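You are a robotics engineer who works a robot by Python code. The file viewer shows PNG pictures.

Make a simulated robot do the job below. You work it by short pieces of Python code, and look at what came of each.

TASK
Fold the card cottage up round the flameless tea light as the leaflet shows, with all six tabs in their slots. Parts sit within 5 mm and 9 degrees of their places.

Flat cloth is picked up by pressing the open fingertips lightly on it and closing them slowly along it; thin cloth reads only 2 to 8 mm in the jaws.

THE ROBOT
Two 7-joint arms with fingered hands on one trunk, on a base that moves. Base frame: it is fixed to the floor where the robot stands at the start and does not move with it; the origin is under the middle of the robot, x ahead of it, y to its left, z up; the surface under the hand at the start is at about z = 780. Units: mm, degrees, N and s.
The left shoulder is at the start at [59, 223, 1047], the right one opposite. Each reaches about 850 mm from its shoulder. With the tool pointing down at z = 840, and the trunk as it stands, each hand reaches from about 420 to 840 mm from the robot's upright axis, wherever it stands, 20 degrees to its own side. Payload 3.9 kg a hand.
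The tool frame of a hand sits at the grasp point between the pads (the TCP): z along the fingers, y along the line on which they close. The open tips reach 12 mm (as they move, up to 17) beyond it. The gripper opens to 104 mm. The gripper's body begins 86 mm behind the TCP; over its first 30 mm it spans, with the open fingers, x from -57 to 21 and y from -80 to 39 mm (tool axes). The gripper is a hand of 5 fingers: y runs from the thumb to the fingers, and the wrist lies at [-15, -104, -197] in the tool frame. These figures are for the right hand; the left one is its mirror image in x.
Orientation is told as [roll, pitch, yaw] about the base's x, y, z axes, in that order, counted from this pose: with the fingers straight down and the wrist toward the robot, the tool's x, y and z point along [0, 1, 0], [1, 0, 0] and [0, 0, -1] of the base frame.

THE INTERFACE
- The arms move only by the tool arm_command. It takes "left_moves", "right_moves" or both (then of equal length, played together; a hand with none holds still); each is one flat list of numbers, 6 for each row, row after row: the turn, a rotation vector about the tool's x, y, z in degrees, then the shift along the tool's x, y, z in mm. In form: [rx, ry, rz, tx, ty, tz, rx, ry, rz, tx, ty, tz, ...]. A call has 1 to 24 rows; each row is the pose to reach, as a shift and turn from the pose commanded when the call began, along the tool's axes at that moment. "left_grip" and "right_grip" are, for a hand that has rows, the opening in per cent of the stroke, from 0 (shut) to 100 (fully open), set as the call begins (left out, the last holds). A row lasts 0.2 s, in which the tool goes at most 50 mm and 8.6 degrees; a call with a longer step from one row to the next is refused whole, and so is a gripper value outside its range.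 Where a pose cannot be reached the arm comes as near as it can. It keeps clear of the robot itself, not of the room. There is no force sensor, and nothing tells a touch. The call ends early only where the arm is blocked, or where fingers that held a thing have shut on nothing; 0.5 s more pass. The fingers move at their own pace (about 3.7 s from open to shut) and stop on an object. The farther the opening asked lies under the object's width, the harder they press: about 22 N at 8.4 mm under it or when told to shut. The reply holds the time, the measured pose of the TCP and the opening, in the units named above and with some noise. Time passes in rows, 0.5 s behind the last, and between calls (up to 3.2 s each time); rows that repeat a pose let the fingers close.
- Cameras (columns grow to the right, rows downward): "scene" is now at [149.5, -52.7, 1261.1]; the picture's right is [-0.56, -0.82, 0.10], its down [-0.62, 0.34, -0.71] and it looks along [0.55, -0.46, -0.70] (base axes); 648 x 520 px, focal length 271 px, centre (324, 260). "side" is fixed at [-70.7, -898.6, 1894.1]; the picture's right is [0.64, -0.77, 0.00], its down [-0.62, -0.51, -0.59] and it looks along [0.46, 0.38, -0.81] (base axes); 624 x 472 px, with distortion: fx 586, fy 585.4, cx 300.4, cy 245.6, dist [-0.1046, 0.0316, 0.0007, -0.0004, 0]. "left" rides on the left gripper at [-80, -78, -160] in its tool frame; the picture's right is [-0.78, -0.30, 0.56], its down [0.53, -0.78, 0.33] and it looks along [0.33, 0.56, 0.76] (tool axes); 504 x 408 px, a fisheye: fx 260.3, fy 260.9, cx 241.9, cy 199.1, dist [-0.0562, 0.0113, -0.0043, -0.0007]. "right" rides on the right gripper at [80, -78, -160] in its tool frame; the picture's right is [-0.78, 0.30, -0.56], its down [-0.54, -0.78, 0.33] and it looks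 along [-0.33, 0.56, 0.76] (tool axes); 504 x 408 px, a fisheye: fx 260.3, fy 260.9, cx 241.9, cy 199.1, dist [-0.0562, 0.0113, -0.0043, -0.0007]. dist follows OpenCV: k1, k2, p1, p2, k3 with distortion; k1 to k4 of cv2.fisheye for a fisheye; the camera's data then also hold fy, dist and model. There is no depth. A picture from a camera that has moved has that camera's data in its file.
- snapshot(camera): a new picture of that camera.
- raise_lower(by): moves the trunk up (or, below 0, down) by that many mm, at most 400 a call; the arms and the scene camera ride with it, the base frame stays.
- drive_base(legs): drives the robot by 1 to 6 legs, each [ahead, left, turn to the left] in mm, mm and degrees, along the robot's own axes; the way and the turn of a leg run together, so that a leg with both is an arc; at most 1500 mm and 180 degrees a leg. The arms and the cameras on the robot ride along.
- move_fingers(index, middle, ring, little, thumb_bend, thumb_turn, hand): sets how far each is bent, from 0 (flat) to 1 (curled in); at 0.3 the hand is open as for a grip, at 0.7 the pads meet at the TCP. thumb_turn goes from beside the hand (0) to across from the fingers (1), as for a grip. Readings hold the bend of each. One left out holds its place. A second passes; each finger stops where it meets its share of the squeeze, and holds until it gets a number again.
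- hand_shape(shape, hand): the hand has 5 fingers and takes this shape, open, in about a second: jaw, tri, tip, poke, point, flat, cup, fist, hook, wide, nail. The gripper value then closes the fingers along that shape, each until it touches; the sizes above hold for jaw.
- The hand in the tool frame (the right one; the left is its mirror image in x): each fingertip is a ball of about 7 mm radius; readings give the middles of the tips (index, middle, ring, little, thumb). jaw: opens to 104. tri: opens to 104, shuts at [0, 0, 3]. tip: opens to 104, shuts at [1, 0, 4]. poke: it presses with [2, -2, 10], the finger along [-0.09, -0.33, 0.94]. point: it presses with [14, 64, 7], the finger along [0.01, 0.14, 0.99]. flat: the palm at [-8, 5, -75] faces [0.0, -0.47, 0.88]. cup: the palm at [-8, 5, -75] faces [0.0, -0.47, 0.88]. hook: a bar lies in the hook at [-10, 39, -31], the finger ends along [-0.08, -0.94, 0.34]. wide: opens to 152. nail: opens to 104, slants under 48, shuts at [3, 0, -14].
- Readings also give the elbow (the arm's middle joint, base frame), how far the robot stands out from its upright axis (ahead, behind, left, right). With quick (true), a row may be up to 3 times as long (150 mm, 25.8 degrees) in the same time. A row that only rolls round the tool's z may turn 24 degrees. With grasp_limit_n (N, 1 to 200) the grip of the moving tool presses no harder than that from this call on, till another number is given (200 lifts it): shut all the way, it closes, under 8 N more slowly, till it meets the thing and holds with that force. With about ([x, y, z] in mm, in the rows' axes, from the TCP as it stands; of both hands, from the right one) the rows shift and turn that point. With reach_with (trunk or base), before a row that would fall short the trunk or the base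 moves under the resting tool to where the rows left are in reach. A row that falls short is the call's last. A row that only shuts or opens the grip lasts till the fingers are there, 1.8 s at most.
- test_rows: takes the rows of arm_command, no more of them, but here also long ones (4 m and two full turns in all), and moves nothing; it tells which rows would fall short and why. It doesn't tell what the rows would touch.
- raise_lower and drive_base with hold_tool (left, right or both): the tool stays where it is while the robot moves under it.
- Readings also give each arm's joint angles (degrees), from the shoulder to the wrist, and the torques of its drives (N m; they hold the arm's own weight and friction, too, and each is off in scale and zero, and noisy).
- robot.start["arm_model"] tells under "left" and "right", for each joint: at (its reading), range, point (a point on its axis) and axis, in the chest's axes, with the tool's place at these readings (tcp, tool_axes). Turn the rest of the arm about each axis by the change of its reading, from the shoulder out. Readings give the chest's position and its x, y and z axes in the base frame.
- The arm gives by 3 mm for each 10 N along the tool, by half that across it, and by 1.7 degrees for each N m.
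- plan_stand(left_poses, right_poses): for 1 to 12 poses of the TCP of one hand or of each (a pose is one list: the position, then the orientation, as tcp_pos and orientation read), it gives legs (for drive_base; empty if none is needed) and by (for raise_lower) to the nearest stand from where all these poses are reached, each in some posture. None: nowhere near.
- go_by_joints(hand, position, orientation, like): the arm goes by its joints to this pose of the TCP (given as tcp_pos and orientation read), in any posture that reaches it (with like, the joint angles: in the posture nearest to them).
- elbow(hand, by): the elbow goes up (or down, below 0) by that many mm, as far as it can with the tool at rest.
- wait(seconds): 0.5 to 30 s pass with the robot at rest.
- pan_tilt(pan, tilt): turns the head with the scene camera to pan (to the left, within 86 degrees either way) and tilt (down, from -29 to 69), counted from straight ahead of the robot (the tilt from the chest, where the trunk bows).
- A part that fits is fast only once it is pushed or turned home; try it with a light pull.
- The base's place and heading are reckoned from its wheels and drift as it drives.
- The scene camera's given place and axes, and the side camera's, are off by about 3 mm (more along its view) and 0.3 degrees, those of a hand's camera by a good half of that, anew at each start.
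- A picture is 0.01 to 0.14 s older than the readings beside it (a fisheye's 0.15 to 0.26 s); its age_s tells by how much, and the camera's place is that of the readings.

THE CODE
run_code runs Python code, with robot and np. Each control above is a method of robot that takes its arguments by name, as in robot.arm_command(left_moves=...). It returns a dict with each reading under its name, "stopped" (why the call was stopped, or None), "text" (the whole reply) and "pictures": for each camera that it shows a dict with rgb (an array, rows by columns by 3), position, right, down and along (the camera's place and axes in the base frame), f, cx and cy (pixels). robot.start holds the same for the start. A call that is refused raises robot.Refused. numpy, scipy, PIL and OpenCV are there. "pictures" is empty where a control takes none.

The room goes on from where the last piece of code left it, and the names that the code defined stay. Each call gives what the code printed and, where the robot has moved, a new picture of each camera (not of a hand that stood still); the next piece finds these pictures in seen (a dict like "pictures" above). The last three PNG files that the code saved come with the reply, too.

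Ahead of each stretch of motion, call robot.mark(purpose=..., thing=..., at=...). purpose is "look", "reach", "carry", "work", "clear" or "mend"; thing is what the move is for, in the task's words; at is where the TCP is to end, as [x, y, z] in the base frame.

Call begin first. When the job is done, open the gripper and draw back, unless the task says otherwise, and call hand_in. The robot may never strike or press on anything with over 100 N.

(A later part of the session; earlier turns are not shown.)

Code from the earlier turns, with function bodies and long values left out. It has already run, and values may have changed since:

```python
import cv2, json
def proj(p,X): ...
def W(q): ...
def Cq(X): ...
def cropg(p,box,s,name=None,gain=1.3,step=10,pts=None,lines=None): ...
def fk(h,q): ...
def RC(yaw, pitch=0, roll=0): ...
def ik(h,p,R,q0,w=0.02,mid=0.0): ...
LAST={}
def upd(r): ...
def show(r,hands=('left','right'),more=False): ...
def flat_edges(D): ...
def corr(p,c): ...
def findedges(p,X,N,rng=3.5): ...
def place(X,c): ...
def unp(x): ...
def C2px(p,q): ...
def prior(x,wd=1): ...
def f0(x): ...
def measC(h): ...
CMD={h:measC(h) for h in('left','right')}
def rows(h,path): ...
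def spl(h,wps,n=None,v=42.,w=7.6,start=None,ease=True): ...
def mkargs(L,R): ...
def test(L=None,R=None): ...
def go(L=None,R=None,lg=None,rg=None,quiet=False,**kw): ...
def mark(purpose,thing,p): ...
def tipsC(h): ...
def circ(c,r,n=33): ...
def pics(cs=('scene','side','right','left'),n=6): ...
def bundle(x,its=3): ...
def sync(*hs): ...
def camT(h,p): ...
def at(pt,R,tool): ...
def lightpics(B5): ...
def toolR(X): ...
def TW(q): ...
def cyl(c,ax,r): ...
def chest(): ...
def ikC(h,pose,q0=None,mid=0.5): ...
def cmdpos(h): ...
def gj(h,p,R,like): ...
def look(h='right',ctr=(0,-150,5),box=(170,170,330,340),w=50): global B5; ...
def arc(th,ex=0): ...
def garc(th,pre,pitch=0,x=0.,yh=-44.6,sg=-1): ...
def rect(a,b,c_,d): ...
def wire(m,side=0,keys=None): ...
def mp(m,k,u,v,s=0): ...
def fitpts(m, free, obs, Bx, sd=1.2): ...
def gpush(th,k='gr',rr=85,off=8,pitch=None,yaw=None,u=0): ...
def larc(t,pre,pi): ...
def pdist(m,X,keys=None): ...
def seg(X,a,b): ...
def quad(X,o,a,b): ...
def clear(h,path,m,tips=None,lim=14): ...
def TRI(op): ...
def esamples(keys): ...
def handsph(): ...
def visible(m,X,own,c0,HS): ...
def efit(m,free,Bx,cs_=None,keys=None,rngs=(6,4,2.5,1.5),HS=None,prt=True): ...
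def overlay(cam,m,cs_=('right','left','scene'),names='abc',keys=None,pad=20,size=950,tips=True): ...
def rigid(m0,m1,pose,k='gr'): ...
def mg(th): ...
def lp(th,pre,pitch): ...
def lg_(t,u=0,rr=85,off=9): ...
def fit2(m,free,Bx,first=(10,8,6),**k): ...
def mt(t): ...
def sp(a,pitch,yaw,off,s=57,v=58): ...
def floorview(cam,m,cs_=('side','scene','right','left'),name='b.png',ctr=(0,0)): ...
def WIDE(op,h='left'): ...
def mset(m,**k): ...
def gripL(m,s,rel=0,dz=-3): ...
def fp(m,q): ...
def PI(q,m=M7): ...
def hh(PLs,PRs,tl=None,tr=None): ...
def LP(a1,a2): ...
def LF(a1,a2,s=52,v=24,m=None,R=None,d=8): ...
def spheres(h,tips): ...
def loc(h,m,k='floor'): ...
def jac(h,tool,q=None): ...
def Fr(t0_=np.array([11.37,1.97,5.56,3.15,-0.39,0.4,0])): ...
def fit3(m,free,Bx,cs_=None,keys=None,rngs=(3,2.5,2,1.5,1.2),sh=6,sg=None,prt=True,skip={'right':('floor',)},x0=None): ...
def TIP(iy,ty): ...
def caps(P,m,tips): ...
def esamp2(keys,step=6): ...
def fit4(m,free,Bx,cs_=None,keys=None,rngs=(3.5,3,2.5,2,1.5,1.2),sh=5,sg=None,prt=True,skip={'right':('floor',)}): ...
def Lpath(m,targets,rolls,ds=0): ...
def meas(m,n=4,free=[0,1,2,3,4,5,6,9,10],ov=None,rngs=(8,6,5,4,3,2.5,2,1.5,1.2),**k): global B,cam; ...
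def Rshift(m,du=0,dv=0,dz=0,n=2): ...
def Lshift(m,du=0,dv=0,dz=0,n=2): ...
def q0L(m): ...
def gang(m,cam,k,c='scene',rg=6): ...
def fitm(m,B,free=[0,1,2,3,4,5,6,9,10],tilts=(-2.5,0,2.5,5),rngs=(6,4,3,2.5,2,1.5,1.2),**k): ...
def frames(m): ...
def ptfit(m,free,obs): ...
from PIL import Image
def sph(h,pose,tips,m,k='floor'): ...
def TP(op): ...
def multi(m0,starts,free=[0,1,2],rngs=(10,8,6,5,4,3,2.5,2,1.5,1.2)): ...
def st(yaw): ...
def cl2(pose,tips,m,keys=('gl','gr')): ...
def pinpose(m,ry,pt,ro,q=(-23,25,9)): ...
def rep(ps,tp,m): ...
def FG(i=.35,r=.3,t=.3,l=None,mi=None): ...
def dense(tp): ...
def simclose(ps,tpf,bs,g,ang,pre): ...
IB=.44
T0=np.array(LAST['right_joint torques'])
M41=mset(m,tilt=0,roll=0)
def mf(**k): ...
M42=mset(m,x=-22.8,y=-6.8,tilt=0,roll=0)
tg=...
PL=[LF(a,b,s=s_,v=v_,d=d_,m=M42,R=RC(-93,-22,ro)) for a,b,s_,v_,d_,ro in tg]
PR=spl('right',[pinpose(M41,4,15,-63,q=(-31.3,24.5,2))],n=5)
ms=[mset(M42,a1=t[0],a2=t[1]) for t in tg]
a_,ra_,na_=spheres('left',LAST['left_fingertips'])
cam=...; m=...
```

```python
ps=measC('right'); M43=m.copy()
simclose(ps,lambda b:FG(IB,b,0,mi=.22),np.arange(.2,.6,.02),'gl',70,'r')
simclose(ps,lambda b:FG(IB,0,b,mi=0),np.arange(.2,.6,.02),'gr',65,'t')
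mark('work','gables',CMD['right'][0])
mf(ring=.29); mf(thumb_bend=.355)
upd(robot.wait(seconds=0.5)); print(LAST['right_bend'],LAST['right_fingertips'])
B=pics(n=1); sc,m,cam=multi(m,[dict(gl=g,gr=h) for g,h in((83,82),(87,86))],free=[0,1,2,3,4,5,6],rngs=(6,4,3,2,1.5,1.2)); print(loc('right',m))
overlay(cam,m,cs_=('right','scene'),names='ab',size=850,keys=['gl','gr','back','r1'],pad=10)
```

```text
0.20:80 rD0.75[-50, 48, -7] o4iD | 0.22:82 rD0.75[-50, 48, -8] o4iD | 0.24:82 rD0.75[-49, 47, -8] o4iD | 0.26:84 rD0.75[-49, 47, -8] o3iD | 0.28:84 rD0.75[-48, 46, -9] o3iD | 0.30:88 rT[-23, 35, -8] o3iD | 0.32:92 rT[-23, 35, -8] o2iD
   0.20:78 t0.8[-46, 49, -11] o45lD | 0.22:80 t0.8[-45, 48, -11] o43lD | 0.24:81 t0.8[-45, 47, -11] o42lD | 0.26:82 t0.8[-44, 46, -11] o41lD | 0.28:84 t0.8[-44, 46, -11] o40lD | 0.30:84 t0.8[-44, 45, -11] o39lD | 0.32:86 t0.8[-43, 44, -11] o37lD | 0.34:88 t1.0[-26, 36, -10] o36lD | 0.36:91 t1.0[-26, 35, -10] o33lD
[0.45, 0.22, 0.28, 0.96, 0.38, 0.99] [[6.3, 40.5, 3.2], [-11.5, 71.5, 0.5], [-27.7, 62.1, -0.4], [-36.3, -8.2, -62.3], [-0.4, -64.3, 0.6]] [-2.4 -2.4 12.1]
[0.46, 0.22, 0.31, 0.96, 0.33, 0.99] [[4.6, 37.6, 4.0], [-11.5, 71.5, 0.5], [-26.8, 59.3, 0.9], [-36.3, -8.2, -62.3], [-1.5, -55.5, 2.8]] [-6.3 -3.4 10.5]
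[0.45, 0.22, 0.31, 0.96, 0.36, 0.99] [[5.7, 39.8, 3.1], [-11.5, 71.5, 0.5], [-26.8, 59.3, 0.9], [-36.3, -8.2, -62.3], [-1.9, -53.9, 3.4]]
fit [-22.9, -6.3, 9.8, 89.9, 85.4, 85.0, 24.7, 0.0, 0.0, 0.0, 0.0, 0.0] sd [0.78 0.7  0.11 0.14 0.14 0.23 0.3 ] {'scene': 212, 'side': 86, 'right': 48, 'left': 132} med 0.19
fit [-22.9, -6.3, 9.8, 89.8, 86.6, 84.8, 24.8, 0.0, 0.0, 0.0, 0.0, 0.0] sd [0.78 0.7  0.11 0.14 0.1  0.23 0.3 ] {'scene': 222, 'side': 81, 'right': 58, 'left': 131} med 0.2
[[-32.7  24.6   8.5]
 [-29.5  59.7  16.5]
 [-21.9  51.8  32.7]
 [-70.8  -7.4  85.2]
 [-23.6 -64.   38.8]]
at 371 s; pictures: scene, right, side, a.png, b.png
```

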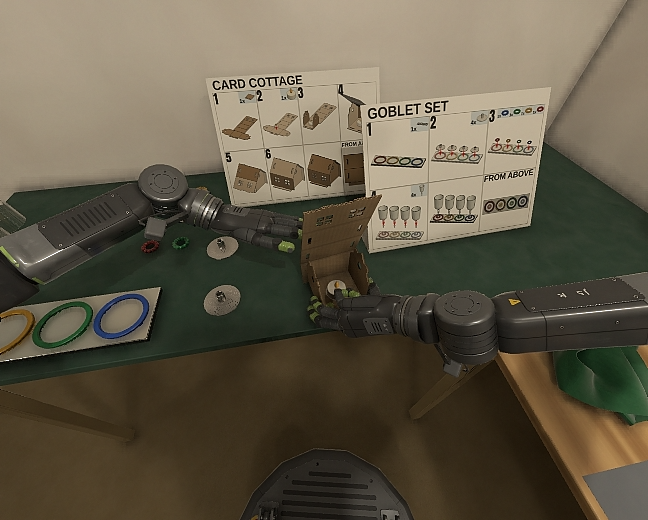

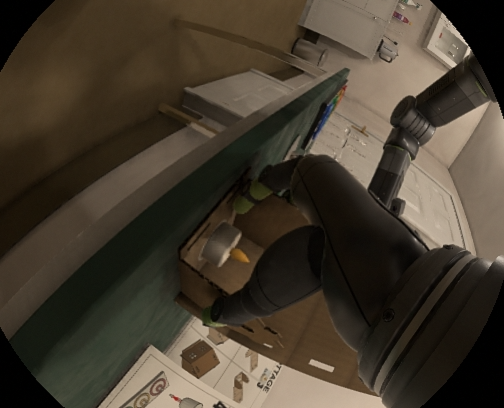

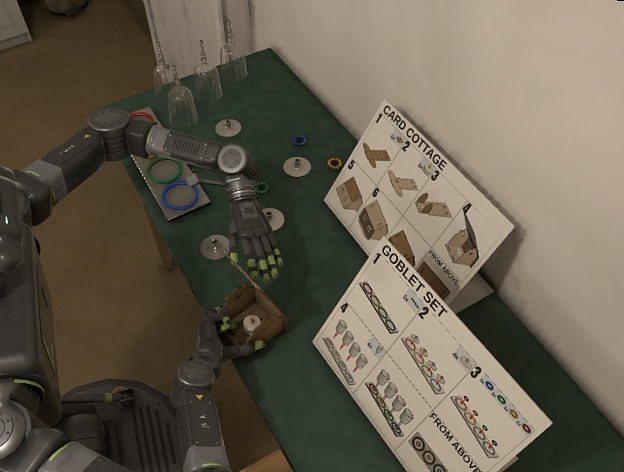

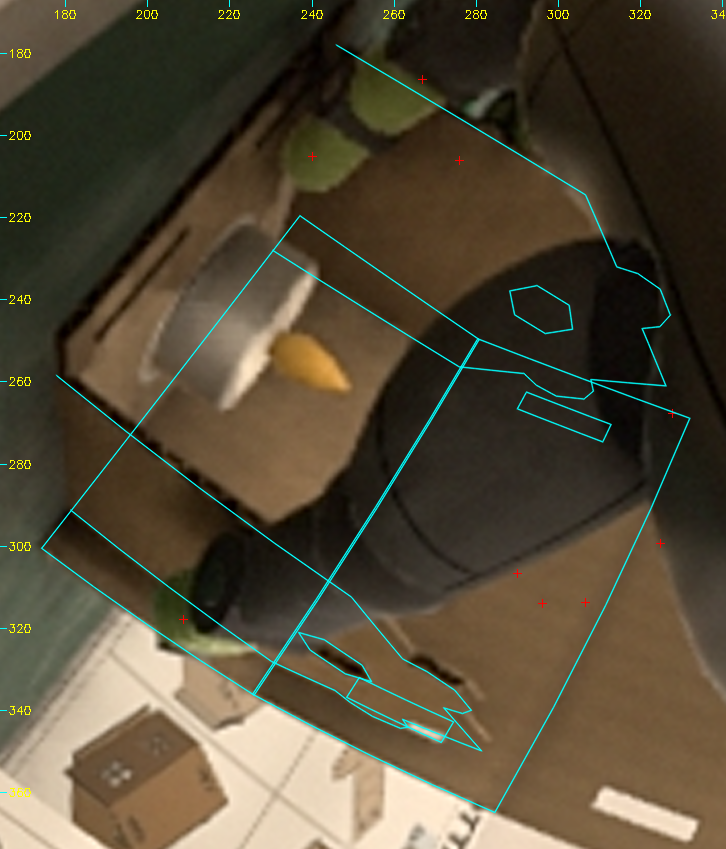

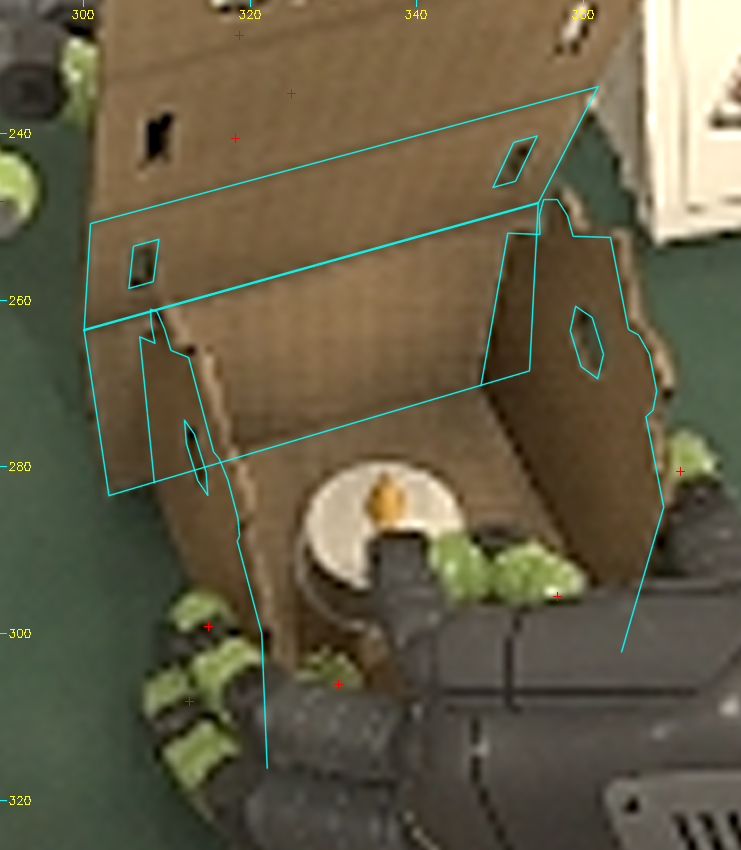

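```python
mf(thumb_bend=.375)
B=pics(n=2); sc,m,cam=multi(m,[dict(gl=g,gr=h) for g,h in((89,87),(91,90),(93,93))],free=[0,1,2,3,4,5,6],rngs=(4,3,2,1.5,1.2)); print(loc('right',m))
overlay(cam,m,cs_=('right','left','side'),names='abc',size=800,keys=['gl','gr','back','r1'],pad=10,tips=False)
```

```text
[0.45, 0.22, 0.31, 0.96, 0.37, 0.99] [[5.9, 38.6, 5.4], [-11.5, 71.5, 0.5], [-26.7, 58.4, 1.3], [-36.3, -8.2, -62.3], [-1.3, -48.8, 3.8]] [-5.2 -5.5 14.4]
fit [-21.2, -6.8, 9.8, 90.0, 86.1, 86.0, 23.6, 0.0, 0.0, 0.0, 0.0, 0.0] sd [0.77 0.7  0.11 0.14 0.1  0.22 0.29] {'scene': 221, 'side': 101, 'right': 67, 'left': 139} med 0.19
fit [-21.2, -6.9, 10.0, 89.8, 87.1, 85.7, 24.1, 0.0, 0.0, 0.0, 0.0, 0.0] sd [0.78 0.7  0.11 0.15 0.18 0.22 0.29] {'scene': 222, 'side': 101, 'right': 50, 'left': 138} med 0.19
fit [-21.2, -7.1, 10.0, 89.8, 88.2, 85.6, 24.1, 0.0, 0.0, 0.0, 0.0, 0.0] sd [0.78 0.71 0.11 0.14 0.14 0.22 0.29] {'scene': 213, 'side': 94, 'right': 54, 'left': 138} med 0.18
[[-32.6  23.2   8.4]
 [-31.4  59.6  17.4]
 [-23.4  50.7  33.5]
 [-72.8  -7.6  85.8]
 [-25.9 -59.4  37.2]]
at 372 s; pictures: scene, side, a.png, b.png, c.png
```

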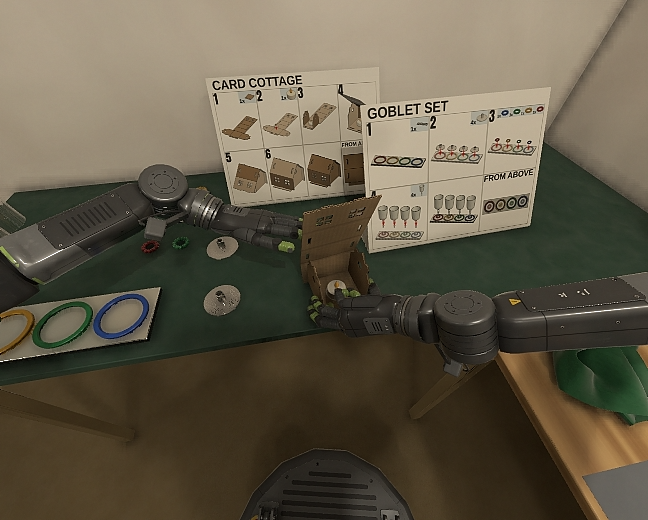

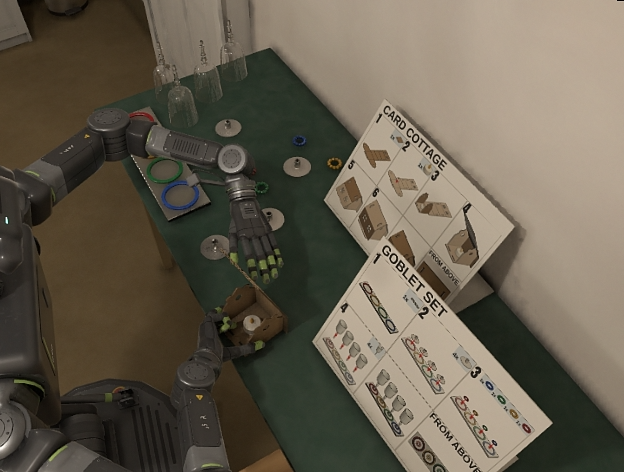

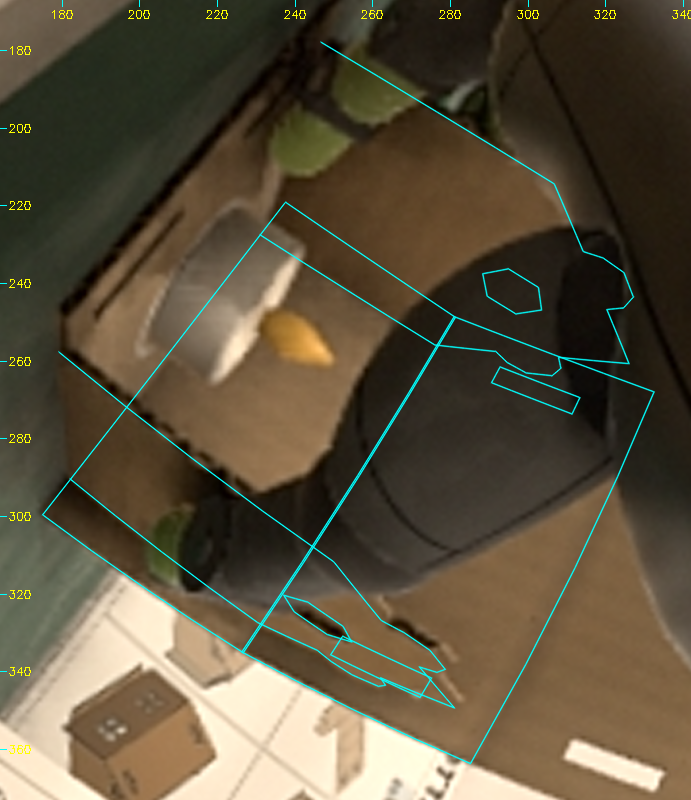

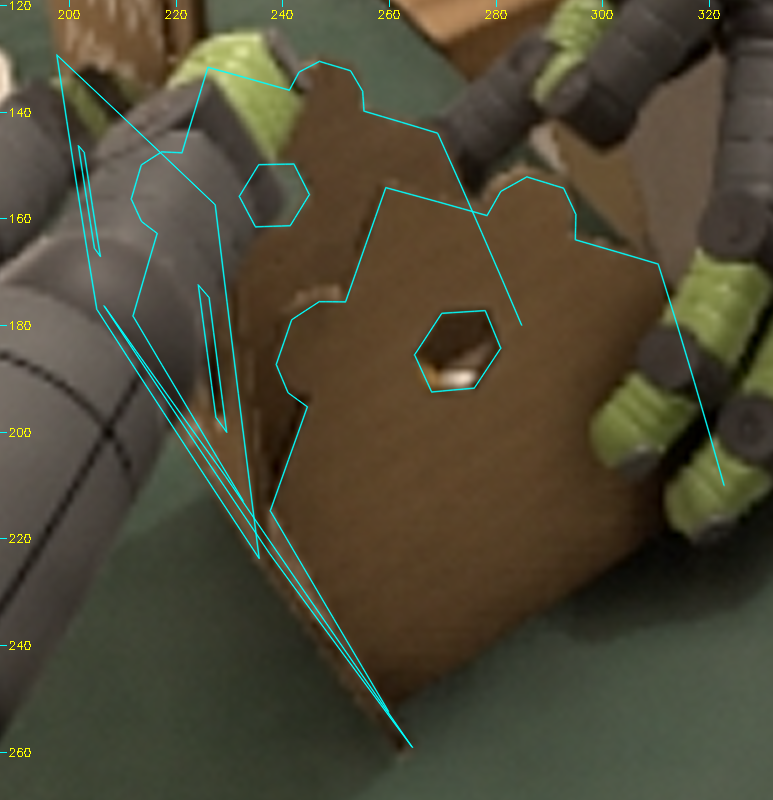

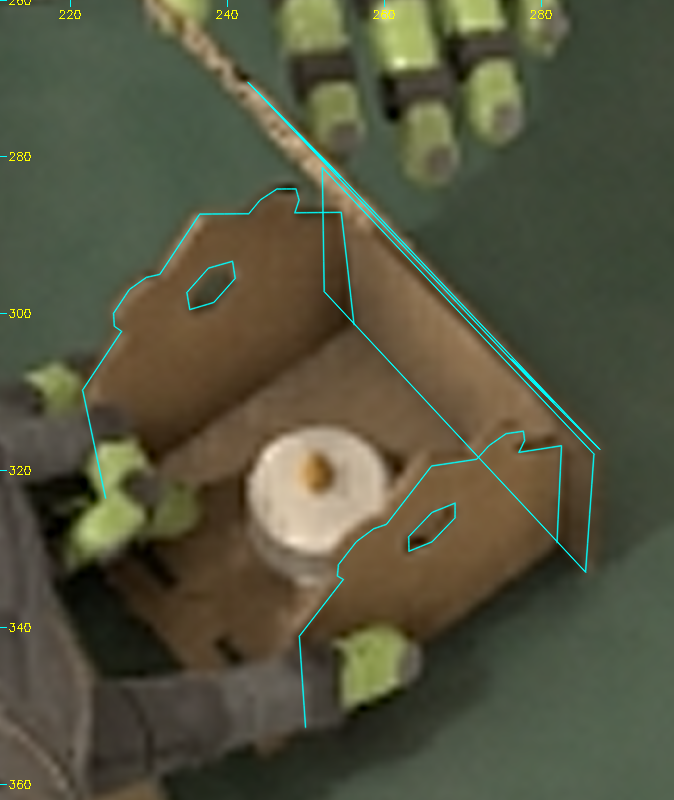

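```python
def edgeview(cam,m,specs=(('right',-1,-1),('scene',-1,-1),('scene',1,-1),('side',-1,-1),('side',1,-1),('left',1,1)),name='a.png'):
    o,u,v,n=frames(m)['floor']; ims=[]
    for c,sd,fr in specs:
        S_,V_=np.meshgrid(np.arange(-6,64,1/7),sd*45+np.arange(11,-11,-1/7),indexing='ij')
        q=proj(cam[c],W(o+(fr*S_*.7071)[...,None]*u+V_[...,None]*v+(102-S_*.7071)[...,None]*n)).astype(np.float32)
        im=np.clip(cv2.remap(cam[c]['rgbf'].astype(np.float32),q[...,0],q[...,1],cv2.INTER_CUBIC)*1.9,0,255).astype(np.uint8)
        for y in range(0,im.shape[0],24): cv2.line(im,(77,y),(77,y+5),(0,255,255))
        cv2.putText(im,c+(' L' if sd>0 else ' R'),(3,12),0,.45,(255,255,0)); im[:,-1]=255; ims.append(im)
    Image.fromarray(np.hstack(ims)).save(name)
upd(robot.wait(seconds=0.5)); print(LAST['right_bend'],LAST['right_fingertips'])
B=pics(n=2); sc,m,cam=multi(m,[dict(gl=g,gr=h) for g,h in((89,87),(91,90))],free=[0,1,2,3,4,5,6],rngs=(4,3,2,1.5,1.2)); edgeview(cam,m)
```

```text
[0.44, 0.22, 0.31, 0.96, 0.38, 0.99] [[5.7, 40.9, 4.2], [-11.5, 71.5, 0.5], [-27.0, 59.2, 0.8], [-36.3, -8.2, -62.3], [-1.1, -51.6, 3.1]]
fit [-22.1, -7.1, 9.8, 90.3, 84.9, 85.4, 24.3, 0.0, 0.0, 0.0, 0.0, 0.0] sd [0.77 0.7  0.11 0.14 0.1  0.22 0.29] {'scene': 215, 'side': 89, 'right': 63, 'left': 134} med 0.17
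fit [-22.1, -7.1, 9.8, 90.3, 85.4, 85.3, 24.4, 0.0, 0.0, 0.0, 0.0, 0.0] sd [0.77 0.7  0.11 0.14 0.17 0.22 0.29] {'scene': 224, 'side': 93, 'right': 50, 'left': 133} med 0.19
at 373 s; pictures: scene, side, a.png
```

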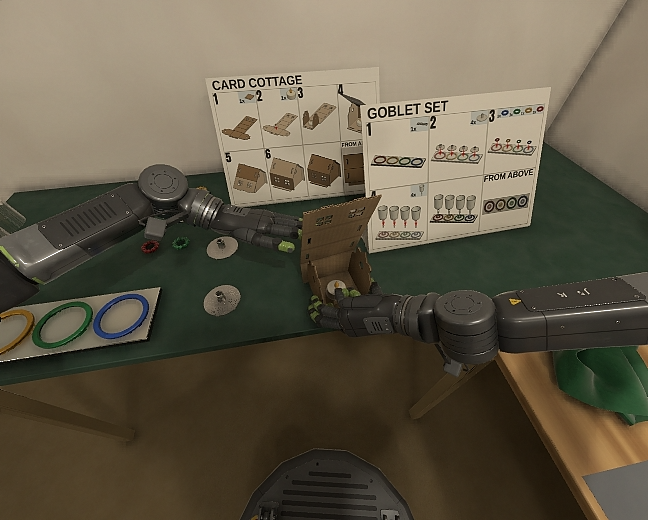

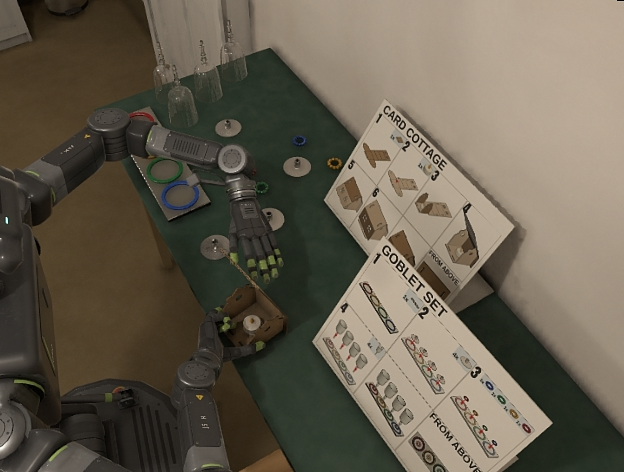

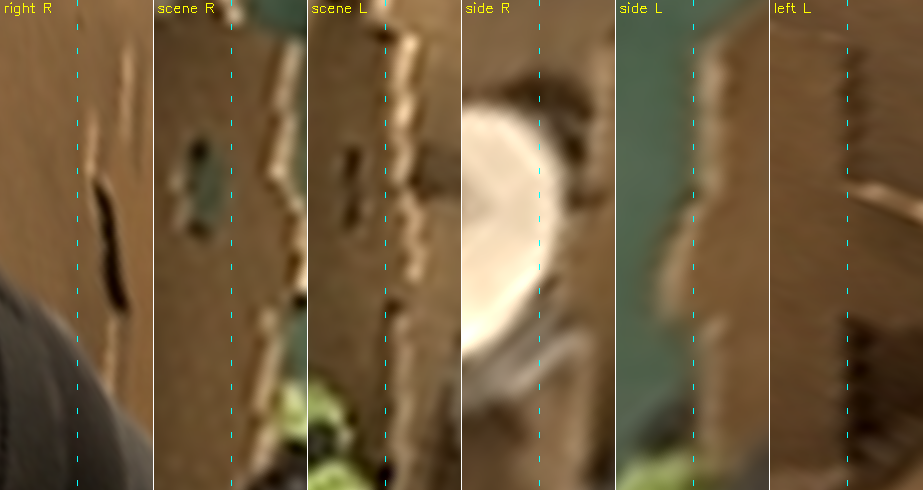

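```python
mf(thumb_bend=.40); upd(robot.wait(seconds=0.5)); print(LAST['right_bend'],LAST['right_fingertips'])
B=pics(n=2); sc,m,cam=multi(m,[dict(gl=g,gr=h) for g,h in((89,87),(91,90),(91,93))],free=[0,1,2,3,4,5,6],rngs=(4,3,2,1.5,1.2)); edgeview(cam,m)
```

```text
[0.44, 0.22, 0.31, 0.96, 0.4, 0.98] [[5.7, 40.9, 4.2], [-11.5, 71.5, 0.5], [-27.0, 59.2, 0.8], [-36.3, -8.2, -62.3], [0.6, -48.2, 2.9]] [-4.2 -6.  14.4]
[0.44, 0.22, 0.31, 0.96, 0.38, 0.99] [[5.9, 41.4, 4.1], [-11.5, 71.5, 0.5], [-27.0, 59.2, 0.8], [-36.3, -8.2, -62.3], [-0.3, -46.3, 4.3]]
fit [-21.3, -6.7, 9.8, 91.4, 86.7, 85.7, 24.0, 0.0, 0.0, 0.0, 0.0, 0.0] sd [0.76 0.7  0.11 0.14 0.1  0.22 0.29] {'scene': 221, 'side': 84, 'right': 70, 'left': 132} med 0.21
fit [-21.4, -6.9, 10.0, 91.1, 88.2, 85.1, 24.6, 0.0, 0.0, 0.0, 0.0, 0.0] sd [0.77 0.71 0.11 0.14 0.18 0.22 0.29] {'scene': 213, 'side': 87, 'right': 58, 'left': 133} med 0.22
fit [-21.1, -7.0, 10.0, 91.0, 90.0, 85.3, 24.5, 0.0, 0.0, 0.0, 0.0, 0.0] sd [0.78 0.71 0.11 0.14 0.16 0.23 0.3 ] {'scene': 216, 'side': 82, 'right': 56, 'left': 134} med 0.21
at 375 s; pictures: scene, right, side, a.png
```

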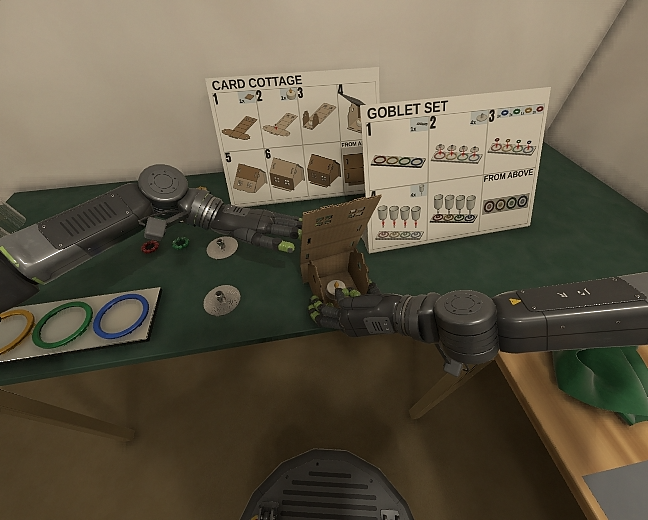

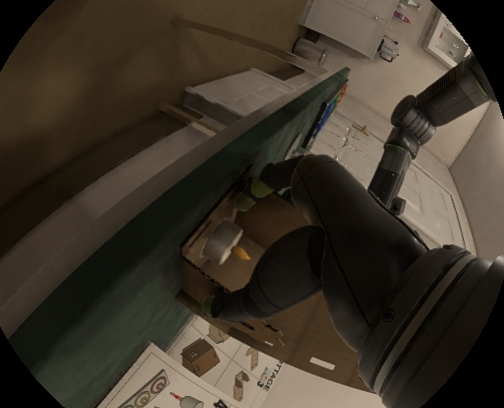

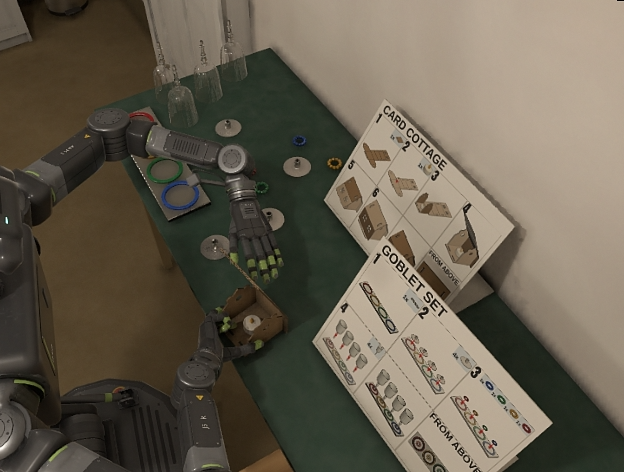

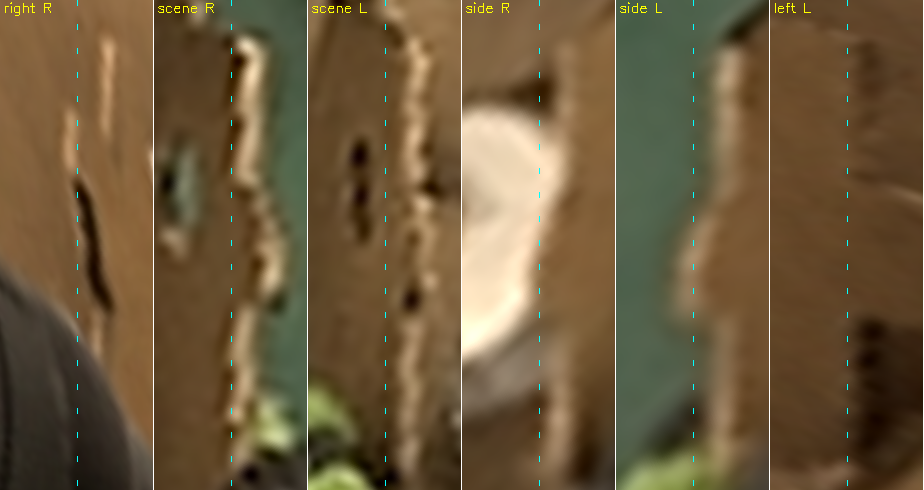

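```python
def Lp(tg,m=None): return [LF(a,b,s=s_,v=24,d=7.5,m=M42 if m is None else m,R=RC(-93,-22,ro)) for a,b,s_,ro in tg]
PL=Lp([(86,26,71,-16.5),(88,26.5,71.5,-16),(89,27,72,-15.5)])
PT=17.0; PR=spl('right',[pinpose(M41,4,PT,-63,q=(-31.3,24.7,2))],n=3)
mark('work','back wall and roof',PL[-1][0])
r=go(PL,PR,quiet=True); print(LAST['right_bend'],LAST['right_fingertips'],Fr(T0))
B=pics(n=2); sc,m,cam=multi(mset(m,a1=89.5,a2=26.5),[dict(gl=g,gr=h) for g,h in((88,87),(90,90),(91,92))],free=[0,1,2,3,4,5,6],rngs=(4,3,2,1.5,1.2)); edgeview(cam,m)
cropg(cam['scene'],(296,232,376,302),12,'b.png',gain=2,step=10); cropg(cam['right'],(225,295,335,375),8,'c.png',gain=2.4,step=10)
```

```text
left err [ 0.9  0.1 -0.7] [-0.  -0.1  0.1]
right err [0.1 1.5 3.6] [ 1.1 -0.1  0.3]
[0.45, 0.22, 0.31, 0.96, 0.38, 0.99] [[4.0, 39.0, 3.7], [-11.5, 71.5, 0.5], [-26.7, 57.7, 1.5], [-36.3, -8.2, -62.3], [0.1, -48.9, 2.9]] [-3.9 -3.6 10.7]
fit [-22.2, -7.6, 9.8, 88.1, 86.9, 89.5, 26.8, 0.0, 0.0, 0.0, 0.0, 0.0] sd [0.81 0.72 0.11 0.15 0.08 0.2  0.26] {'scene': 200, 'side': 174, 'right': 76, 'left': 126} med 0.2
fit [-21.6, -6.0, 9.8, 91.0, 86.9, 89.3, 26.9, 0.0, 0.0, 0.0, 0.0, 0.0] sd [0.77 0.7  0.11 0.16 0.09 0.19 0.25] {'scene': 198, 'side': 170, 'right': 76, 'left': 134} med 0.21
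fit [-21.5, -6.1, 9.9, 90.9, 89.0, 89.2, 27.1, 0.0, 0.0, 0.0, 0.0, 0.0] sd [0.77 0.7  0.11 0.16 0.14 0.19 0.25] {'scene': 195, 'side': 157, 'right': 62, 'left': 136} med 0.22
at 376 s; pictures: scene, right, left, side, a.png, b.png, c.png
```

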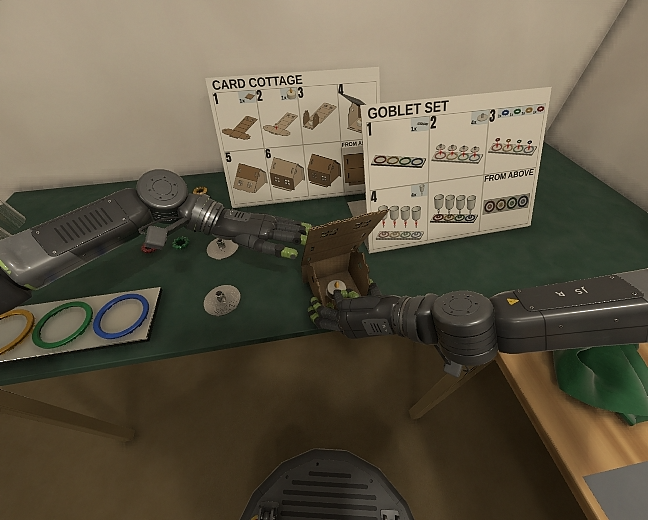

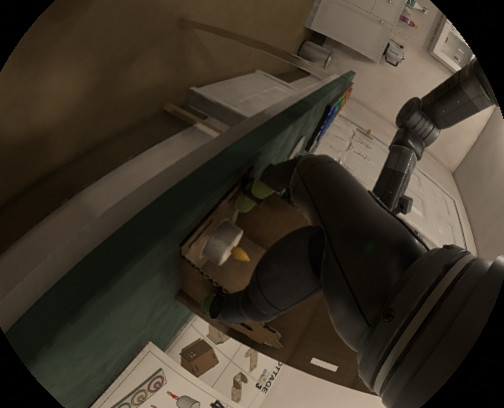

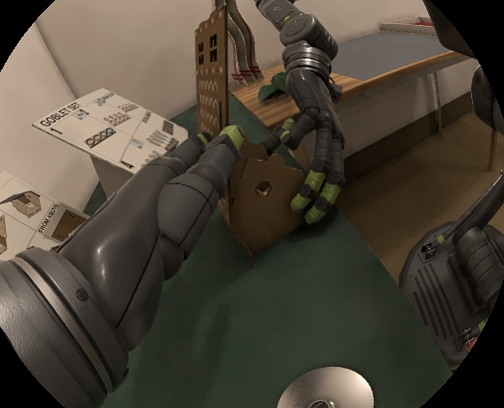

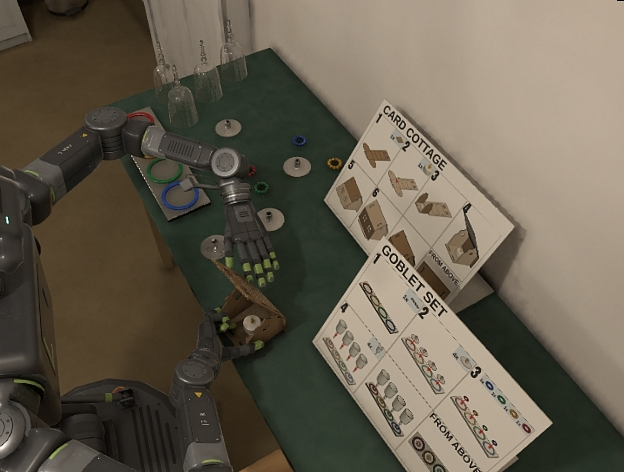

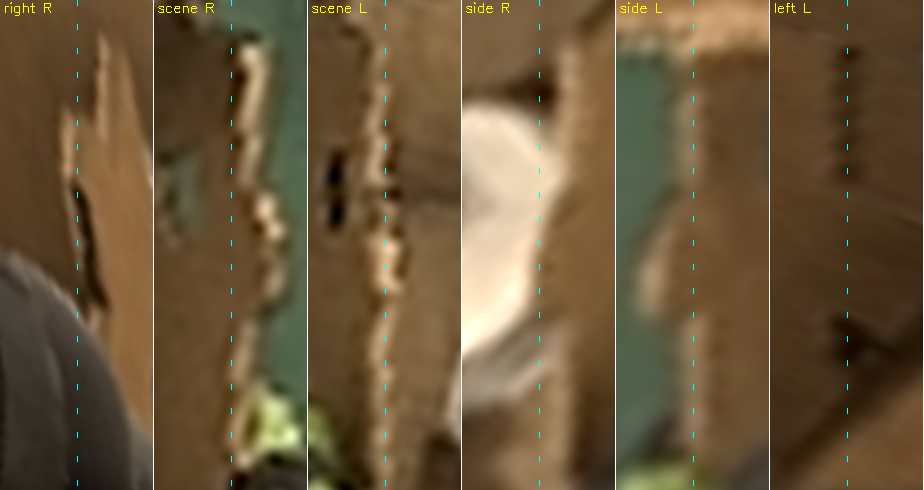

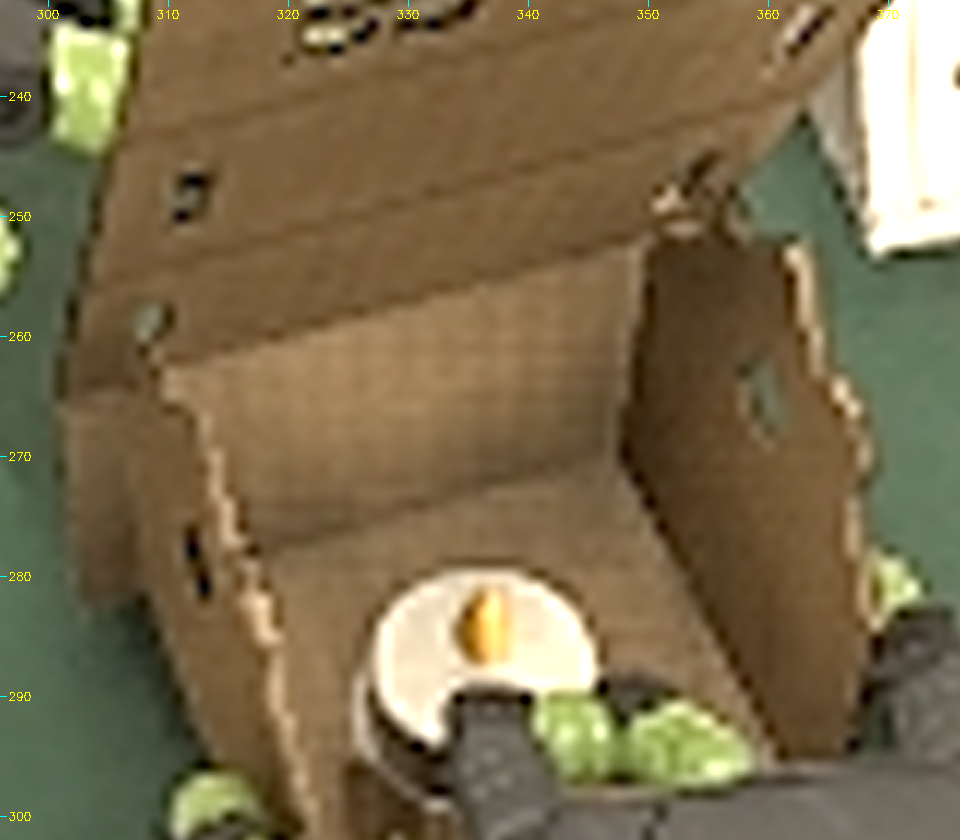

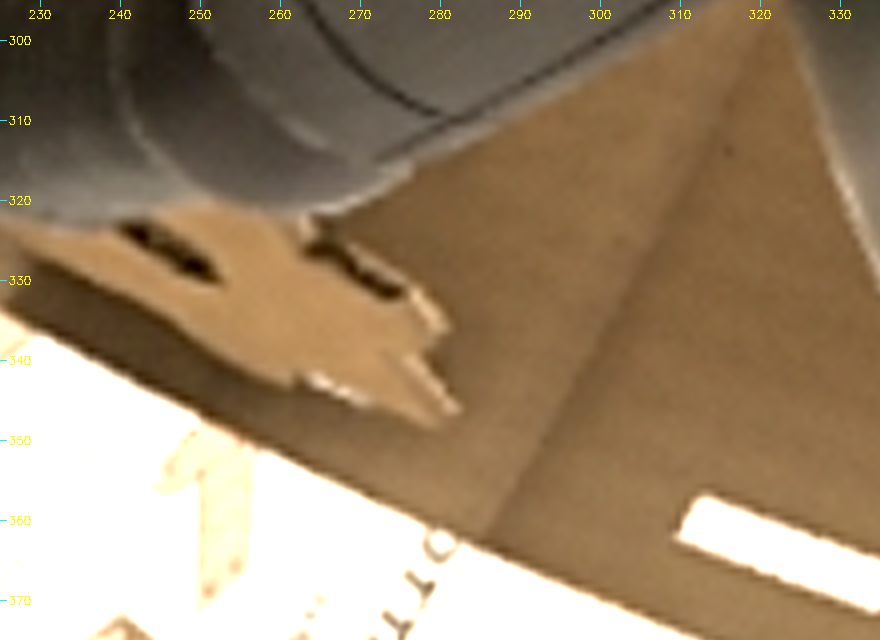

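```python
mf(thumb_bend=.411)
B=pics(n=1); sc,m,cam=multi(m,[dict(gl=g,gr=h) for g,h in((88,88),(90,90))],free=[0,1,2,3,4,5,6],rngs=(4,3,2,1.5,1.2)); edgeview(cam,m)
cropg(cam['right'],(225,295,335,375),8,'c.png',gain=2.4,step=10);
```

```text
[0.45, 0.22, 0.31, 0.96, 0.4, 0.98] [[4.0, 39.0, 3.7], [-11.5, 71.5, 0.5], [-27.3, 58.8, 0.8], [-36.3, -8.2, -62.3], [-0.3, -48.4, 3.2]] [-4.2 -4.5 11.9]
fit [-21.5, -6.8, 9.8, 88.1, 87.5, 89.2, 27.1, 0.0, 0.0, 0.0, 0.0, 0.0] sd [0.76 0.7  0.1  0.15 0.08 0.19 0.25] {'scene': 204, 'side': 179, 'right': 80, 'left': 132} med 0.2
fit [-21.5, -6.8, 9.8, 88.1, 87.5, 89.2, 27.1, 0.0, 0.0, 0.0, 0.0, 0.0] sd [0.77 0.7  0.1  0.15 0.08 0.19 0.25] {'scene': 204, 'side': 180, 'right': 80, 'left': 132} med 0.2
at 377 s; pictures: scene, side, a.png, c.png
```

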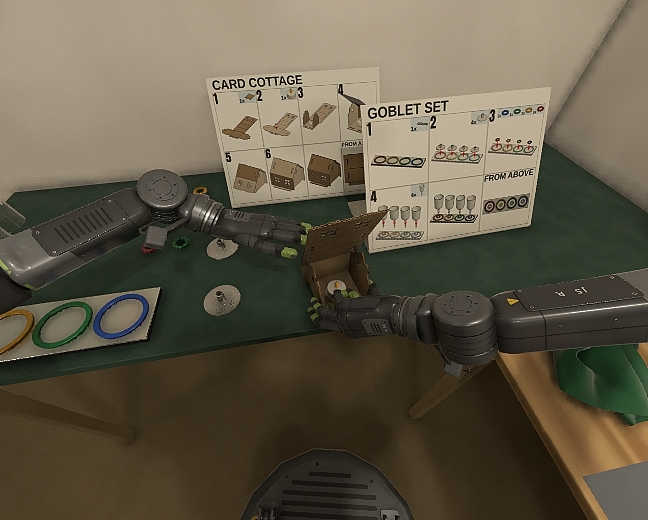

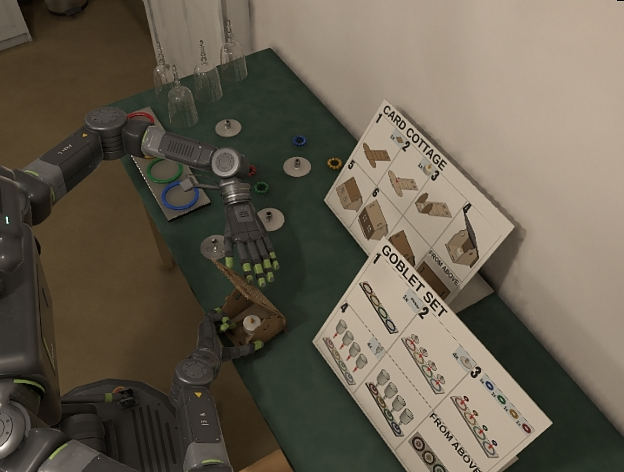

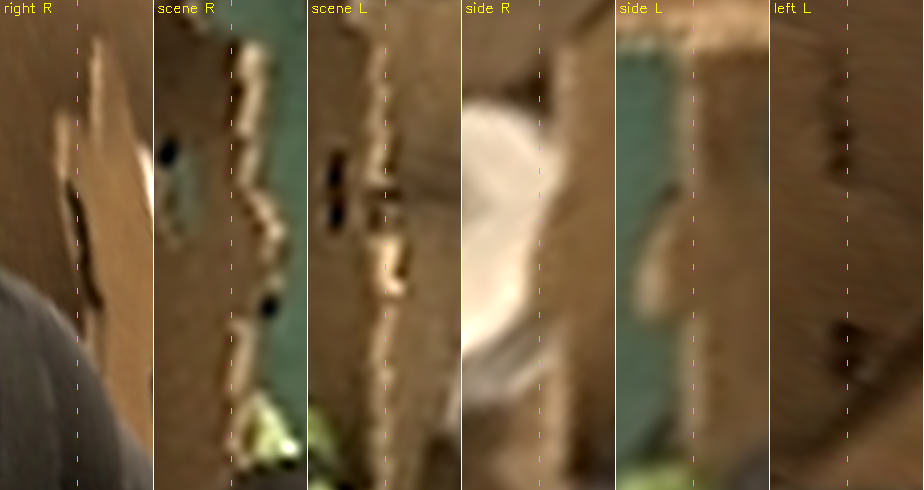

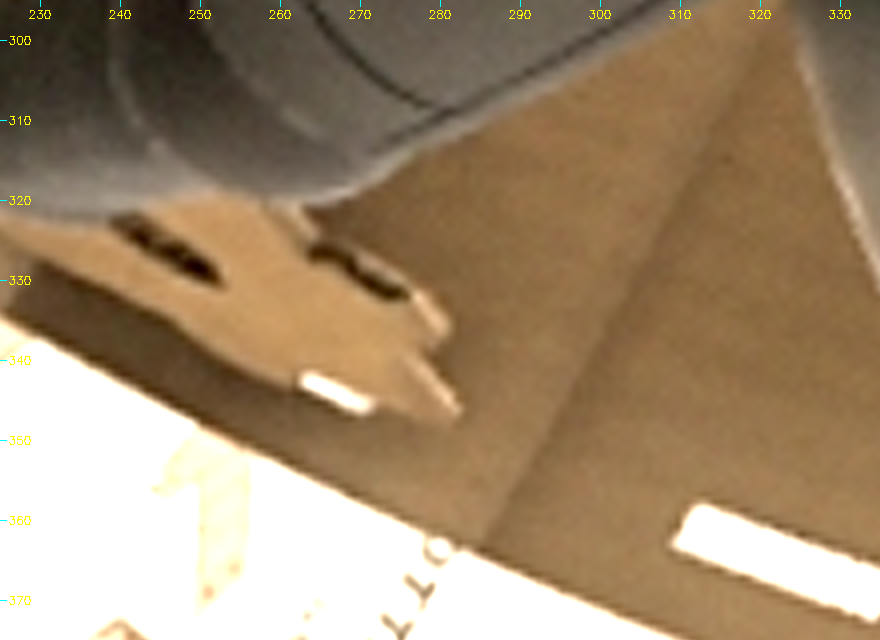

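```python
mf(thumb_bend=.426)
PL=Lp([(89.5,28.5,72,-15),(89.5,30.5,72,-14.5),(89.5,32.5,72,-14),(89.5,34,72,-13.5)])
mark('work','back wall and roof',PL[-1][0])
r=go(PL,None,quiet=True); print(LAST['right_bend'],Fr(T0))
B=pics(n=2); sc,m,cam=multi(mset(m,gl=89,gr=89),[dict(a1=89.5,a2=34),dict(a1=87,a2=38),dict(a1=84,a2=42),dict(a1=89,a2=30)],free=[0,1,2,3,4,5,6],rngs=(5,4,3,2,1.5,1.2)); edgeview(cam,m); print(loc('left',m,'r1')[0])
cropg(cam['side'],(215,255,295,355),9,'b.png',gain=1.8,step=10); cropg(cam['right'],(215,295,335,385),7,'c.png',gain=2.4,step=10);
```

```text
[0.45, 0.22, 0.31, 0.96, 0.41, 0.99] [[4.0, 39.0, 3.7], [-11.5, 71.5, 0.5], [-27.3, 58.8, 0.8], [-36.3, -8.2, -62.3], [-0.2, -46.2, 3.6]] [-3.6 -4.3 11.6]
left err [-0.1  0.1  1.4] [-0.4  0.4  0.7]
[0.46, 0.22, 0.31, 0.96, 0.42, 0.99] [-4.4 -4.9 11.4]
fit [-22.0, -5.7, 9.5, 90.4, 88.7, 88.8, 32.8, 0.0, 0.0, 0.0, 0.0, 0.0] sd [0.8  0.72 0.12 0.2  0.12 0.22 0.29] {'scene': 158, 'side': 156, 'right': 61, 'left': 74} med 0.23
fit [-22.9, -7.2, 10.0, 88.0, 91.7, 88.1, 36.2, 0.0, 0.0, 0.0, 0.0, 0.0] sd [0.78 0.76 0.12 0.19 0.09 0.21 0.28] {'scene': 122, 'side': 102, 'right': 76, 'left': 82} med 0.26
fit [-22.9, -4.0, 9.6, 90.9, 88.2, 85.0, 39.6, 0.0, 0.0, 0.0, 0.0, 0.0] sd [0.81 0.74 0.13 0.22 0.11 0.25 0.33] {'scene': 101, 'side': 114, 'right': 65, 'left': 80} med 0.3
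fit [-23.0, -6.3, 9.8, 88.1, 91.4, 87.9, 32.9, 0.0, 0.0, 0.0, 0.0, 0.0] sd [0.77 0.71 0.11 0.16 0.09 0.19 0.25] {'scene': 192, 'side': 172, 'right': 77, 'left': 135} med 0.2
[72.8 23.3 -6. ]
at 380 s; pictures: scene, left, side, a.png, b.png, c.png
```

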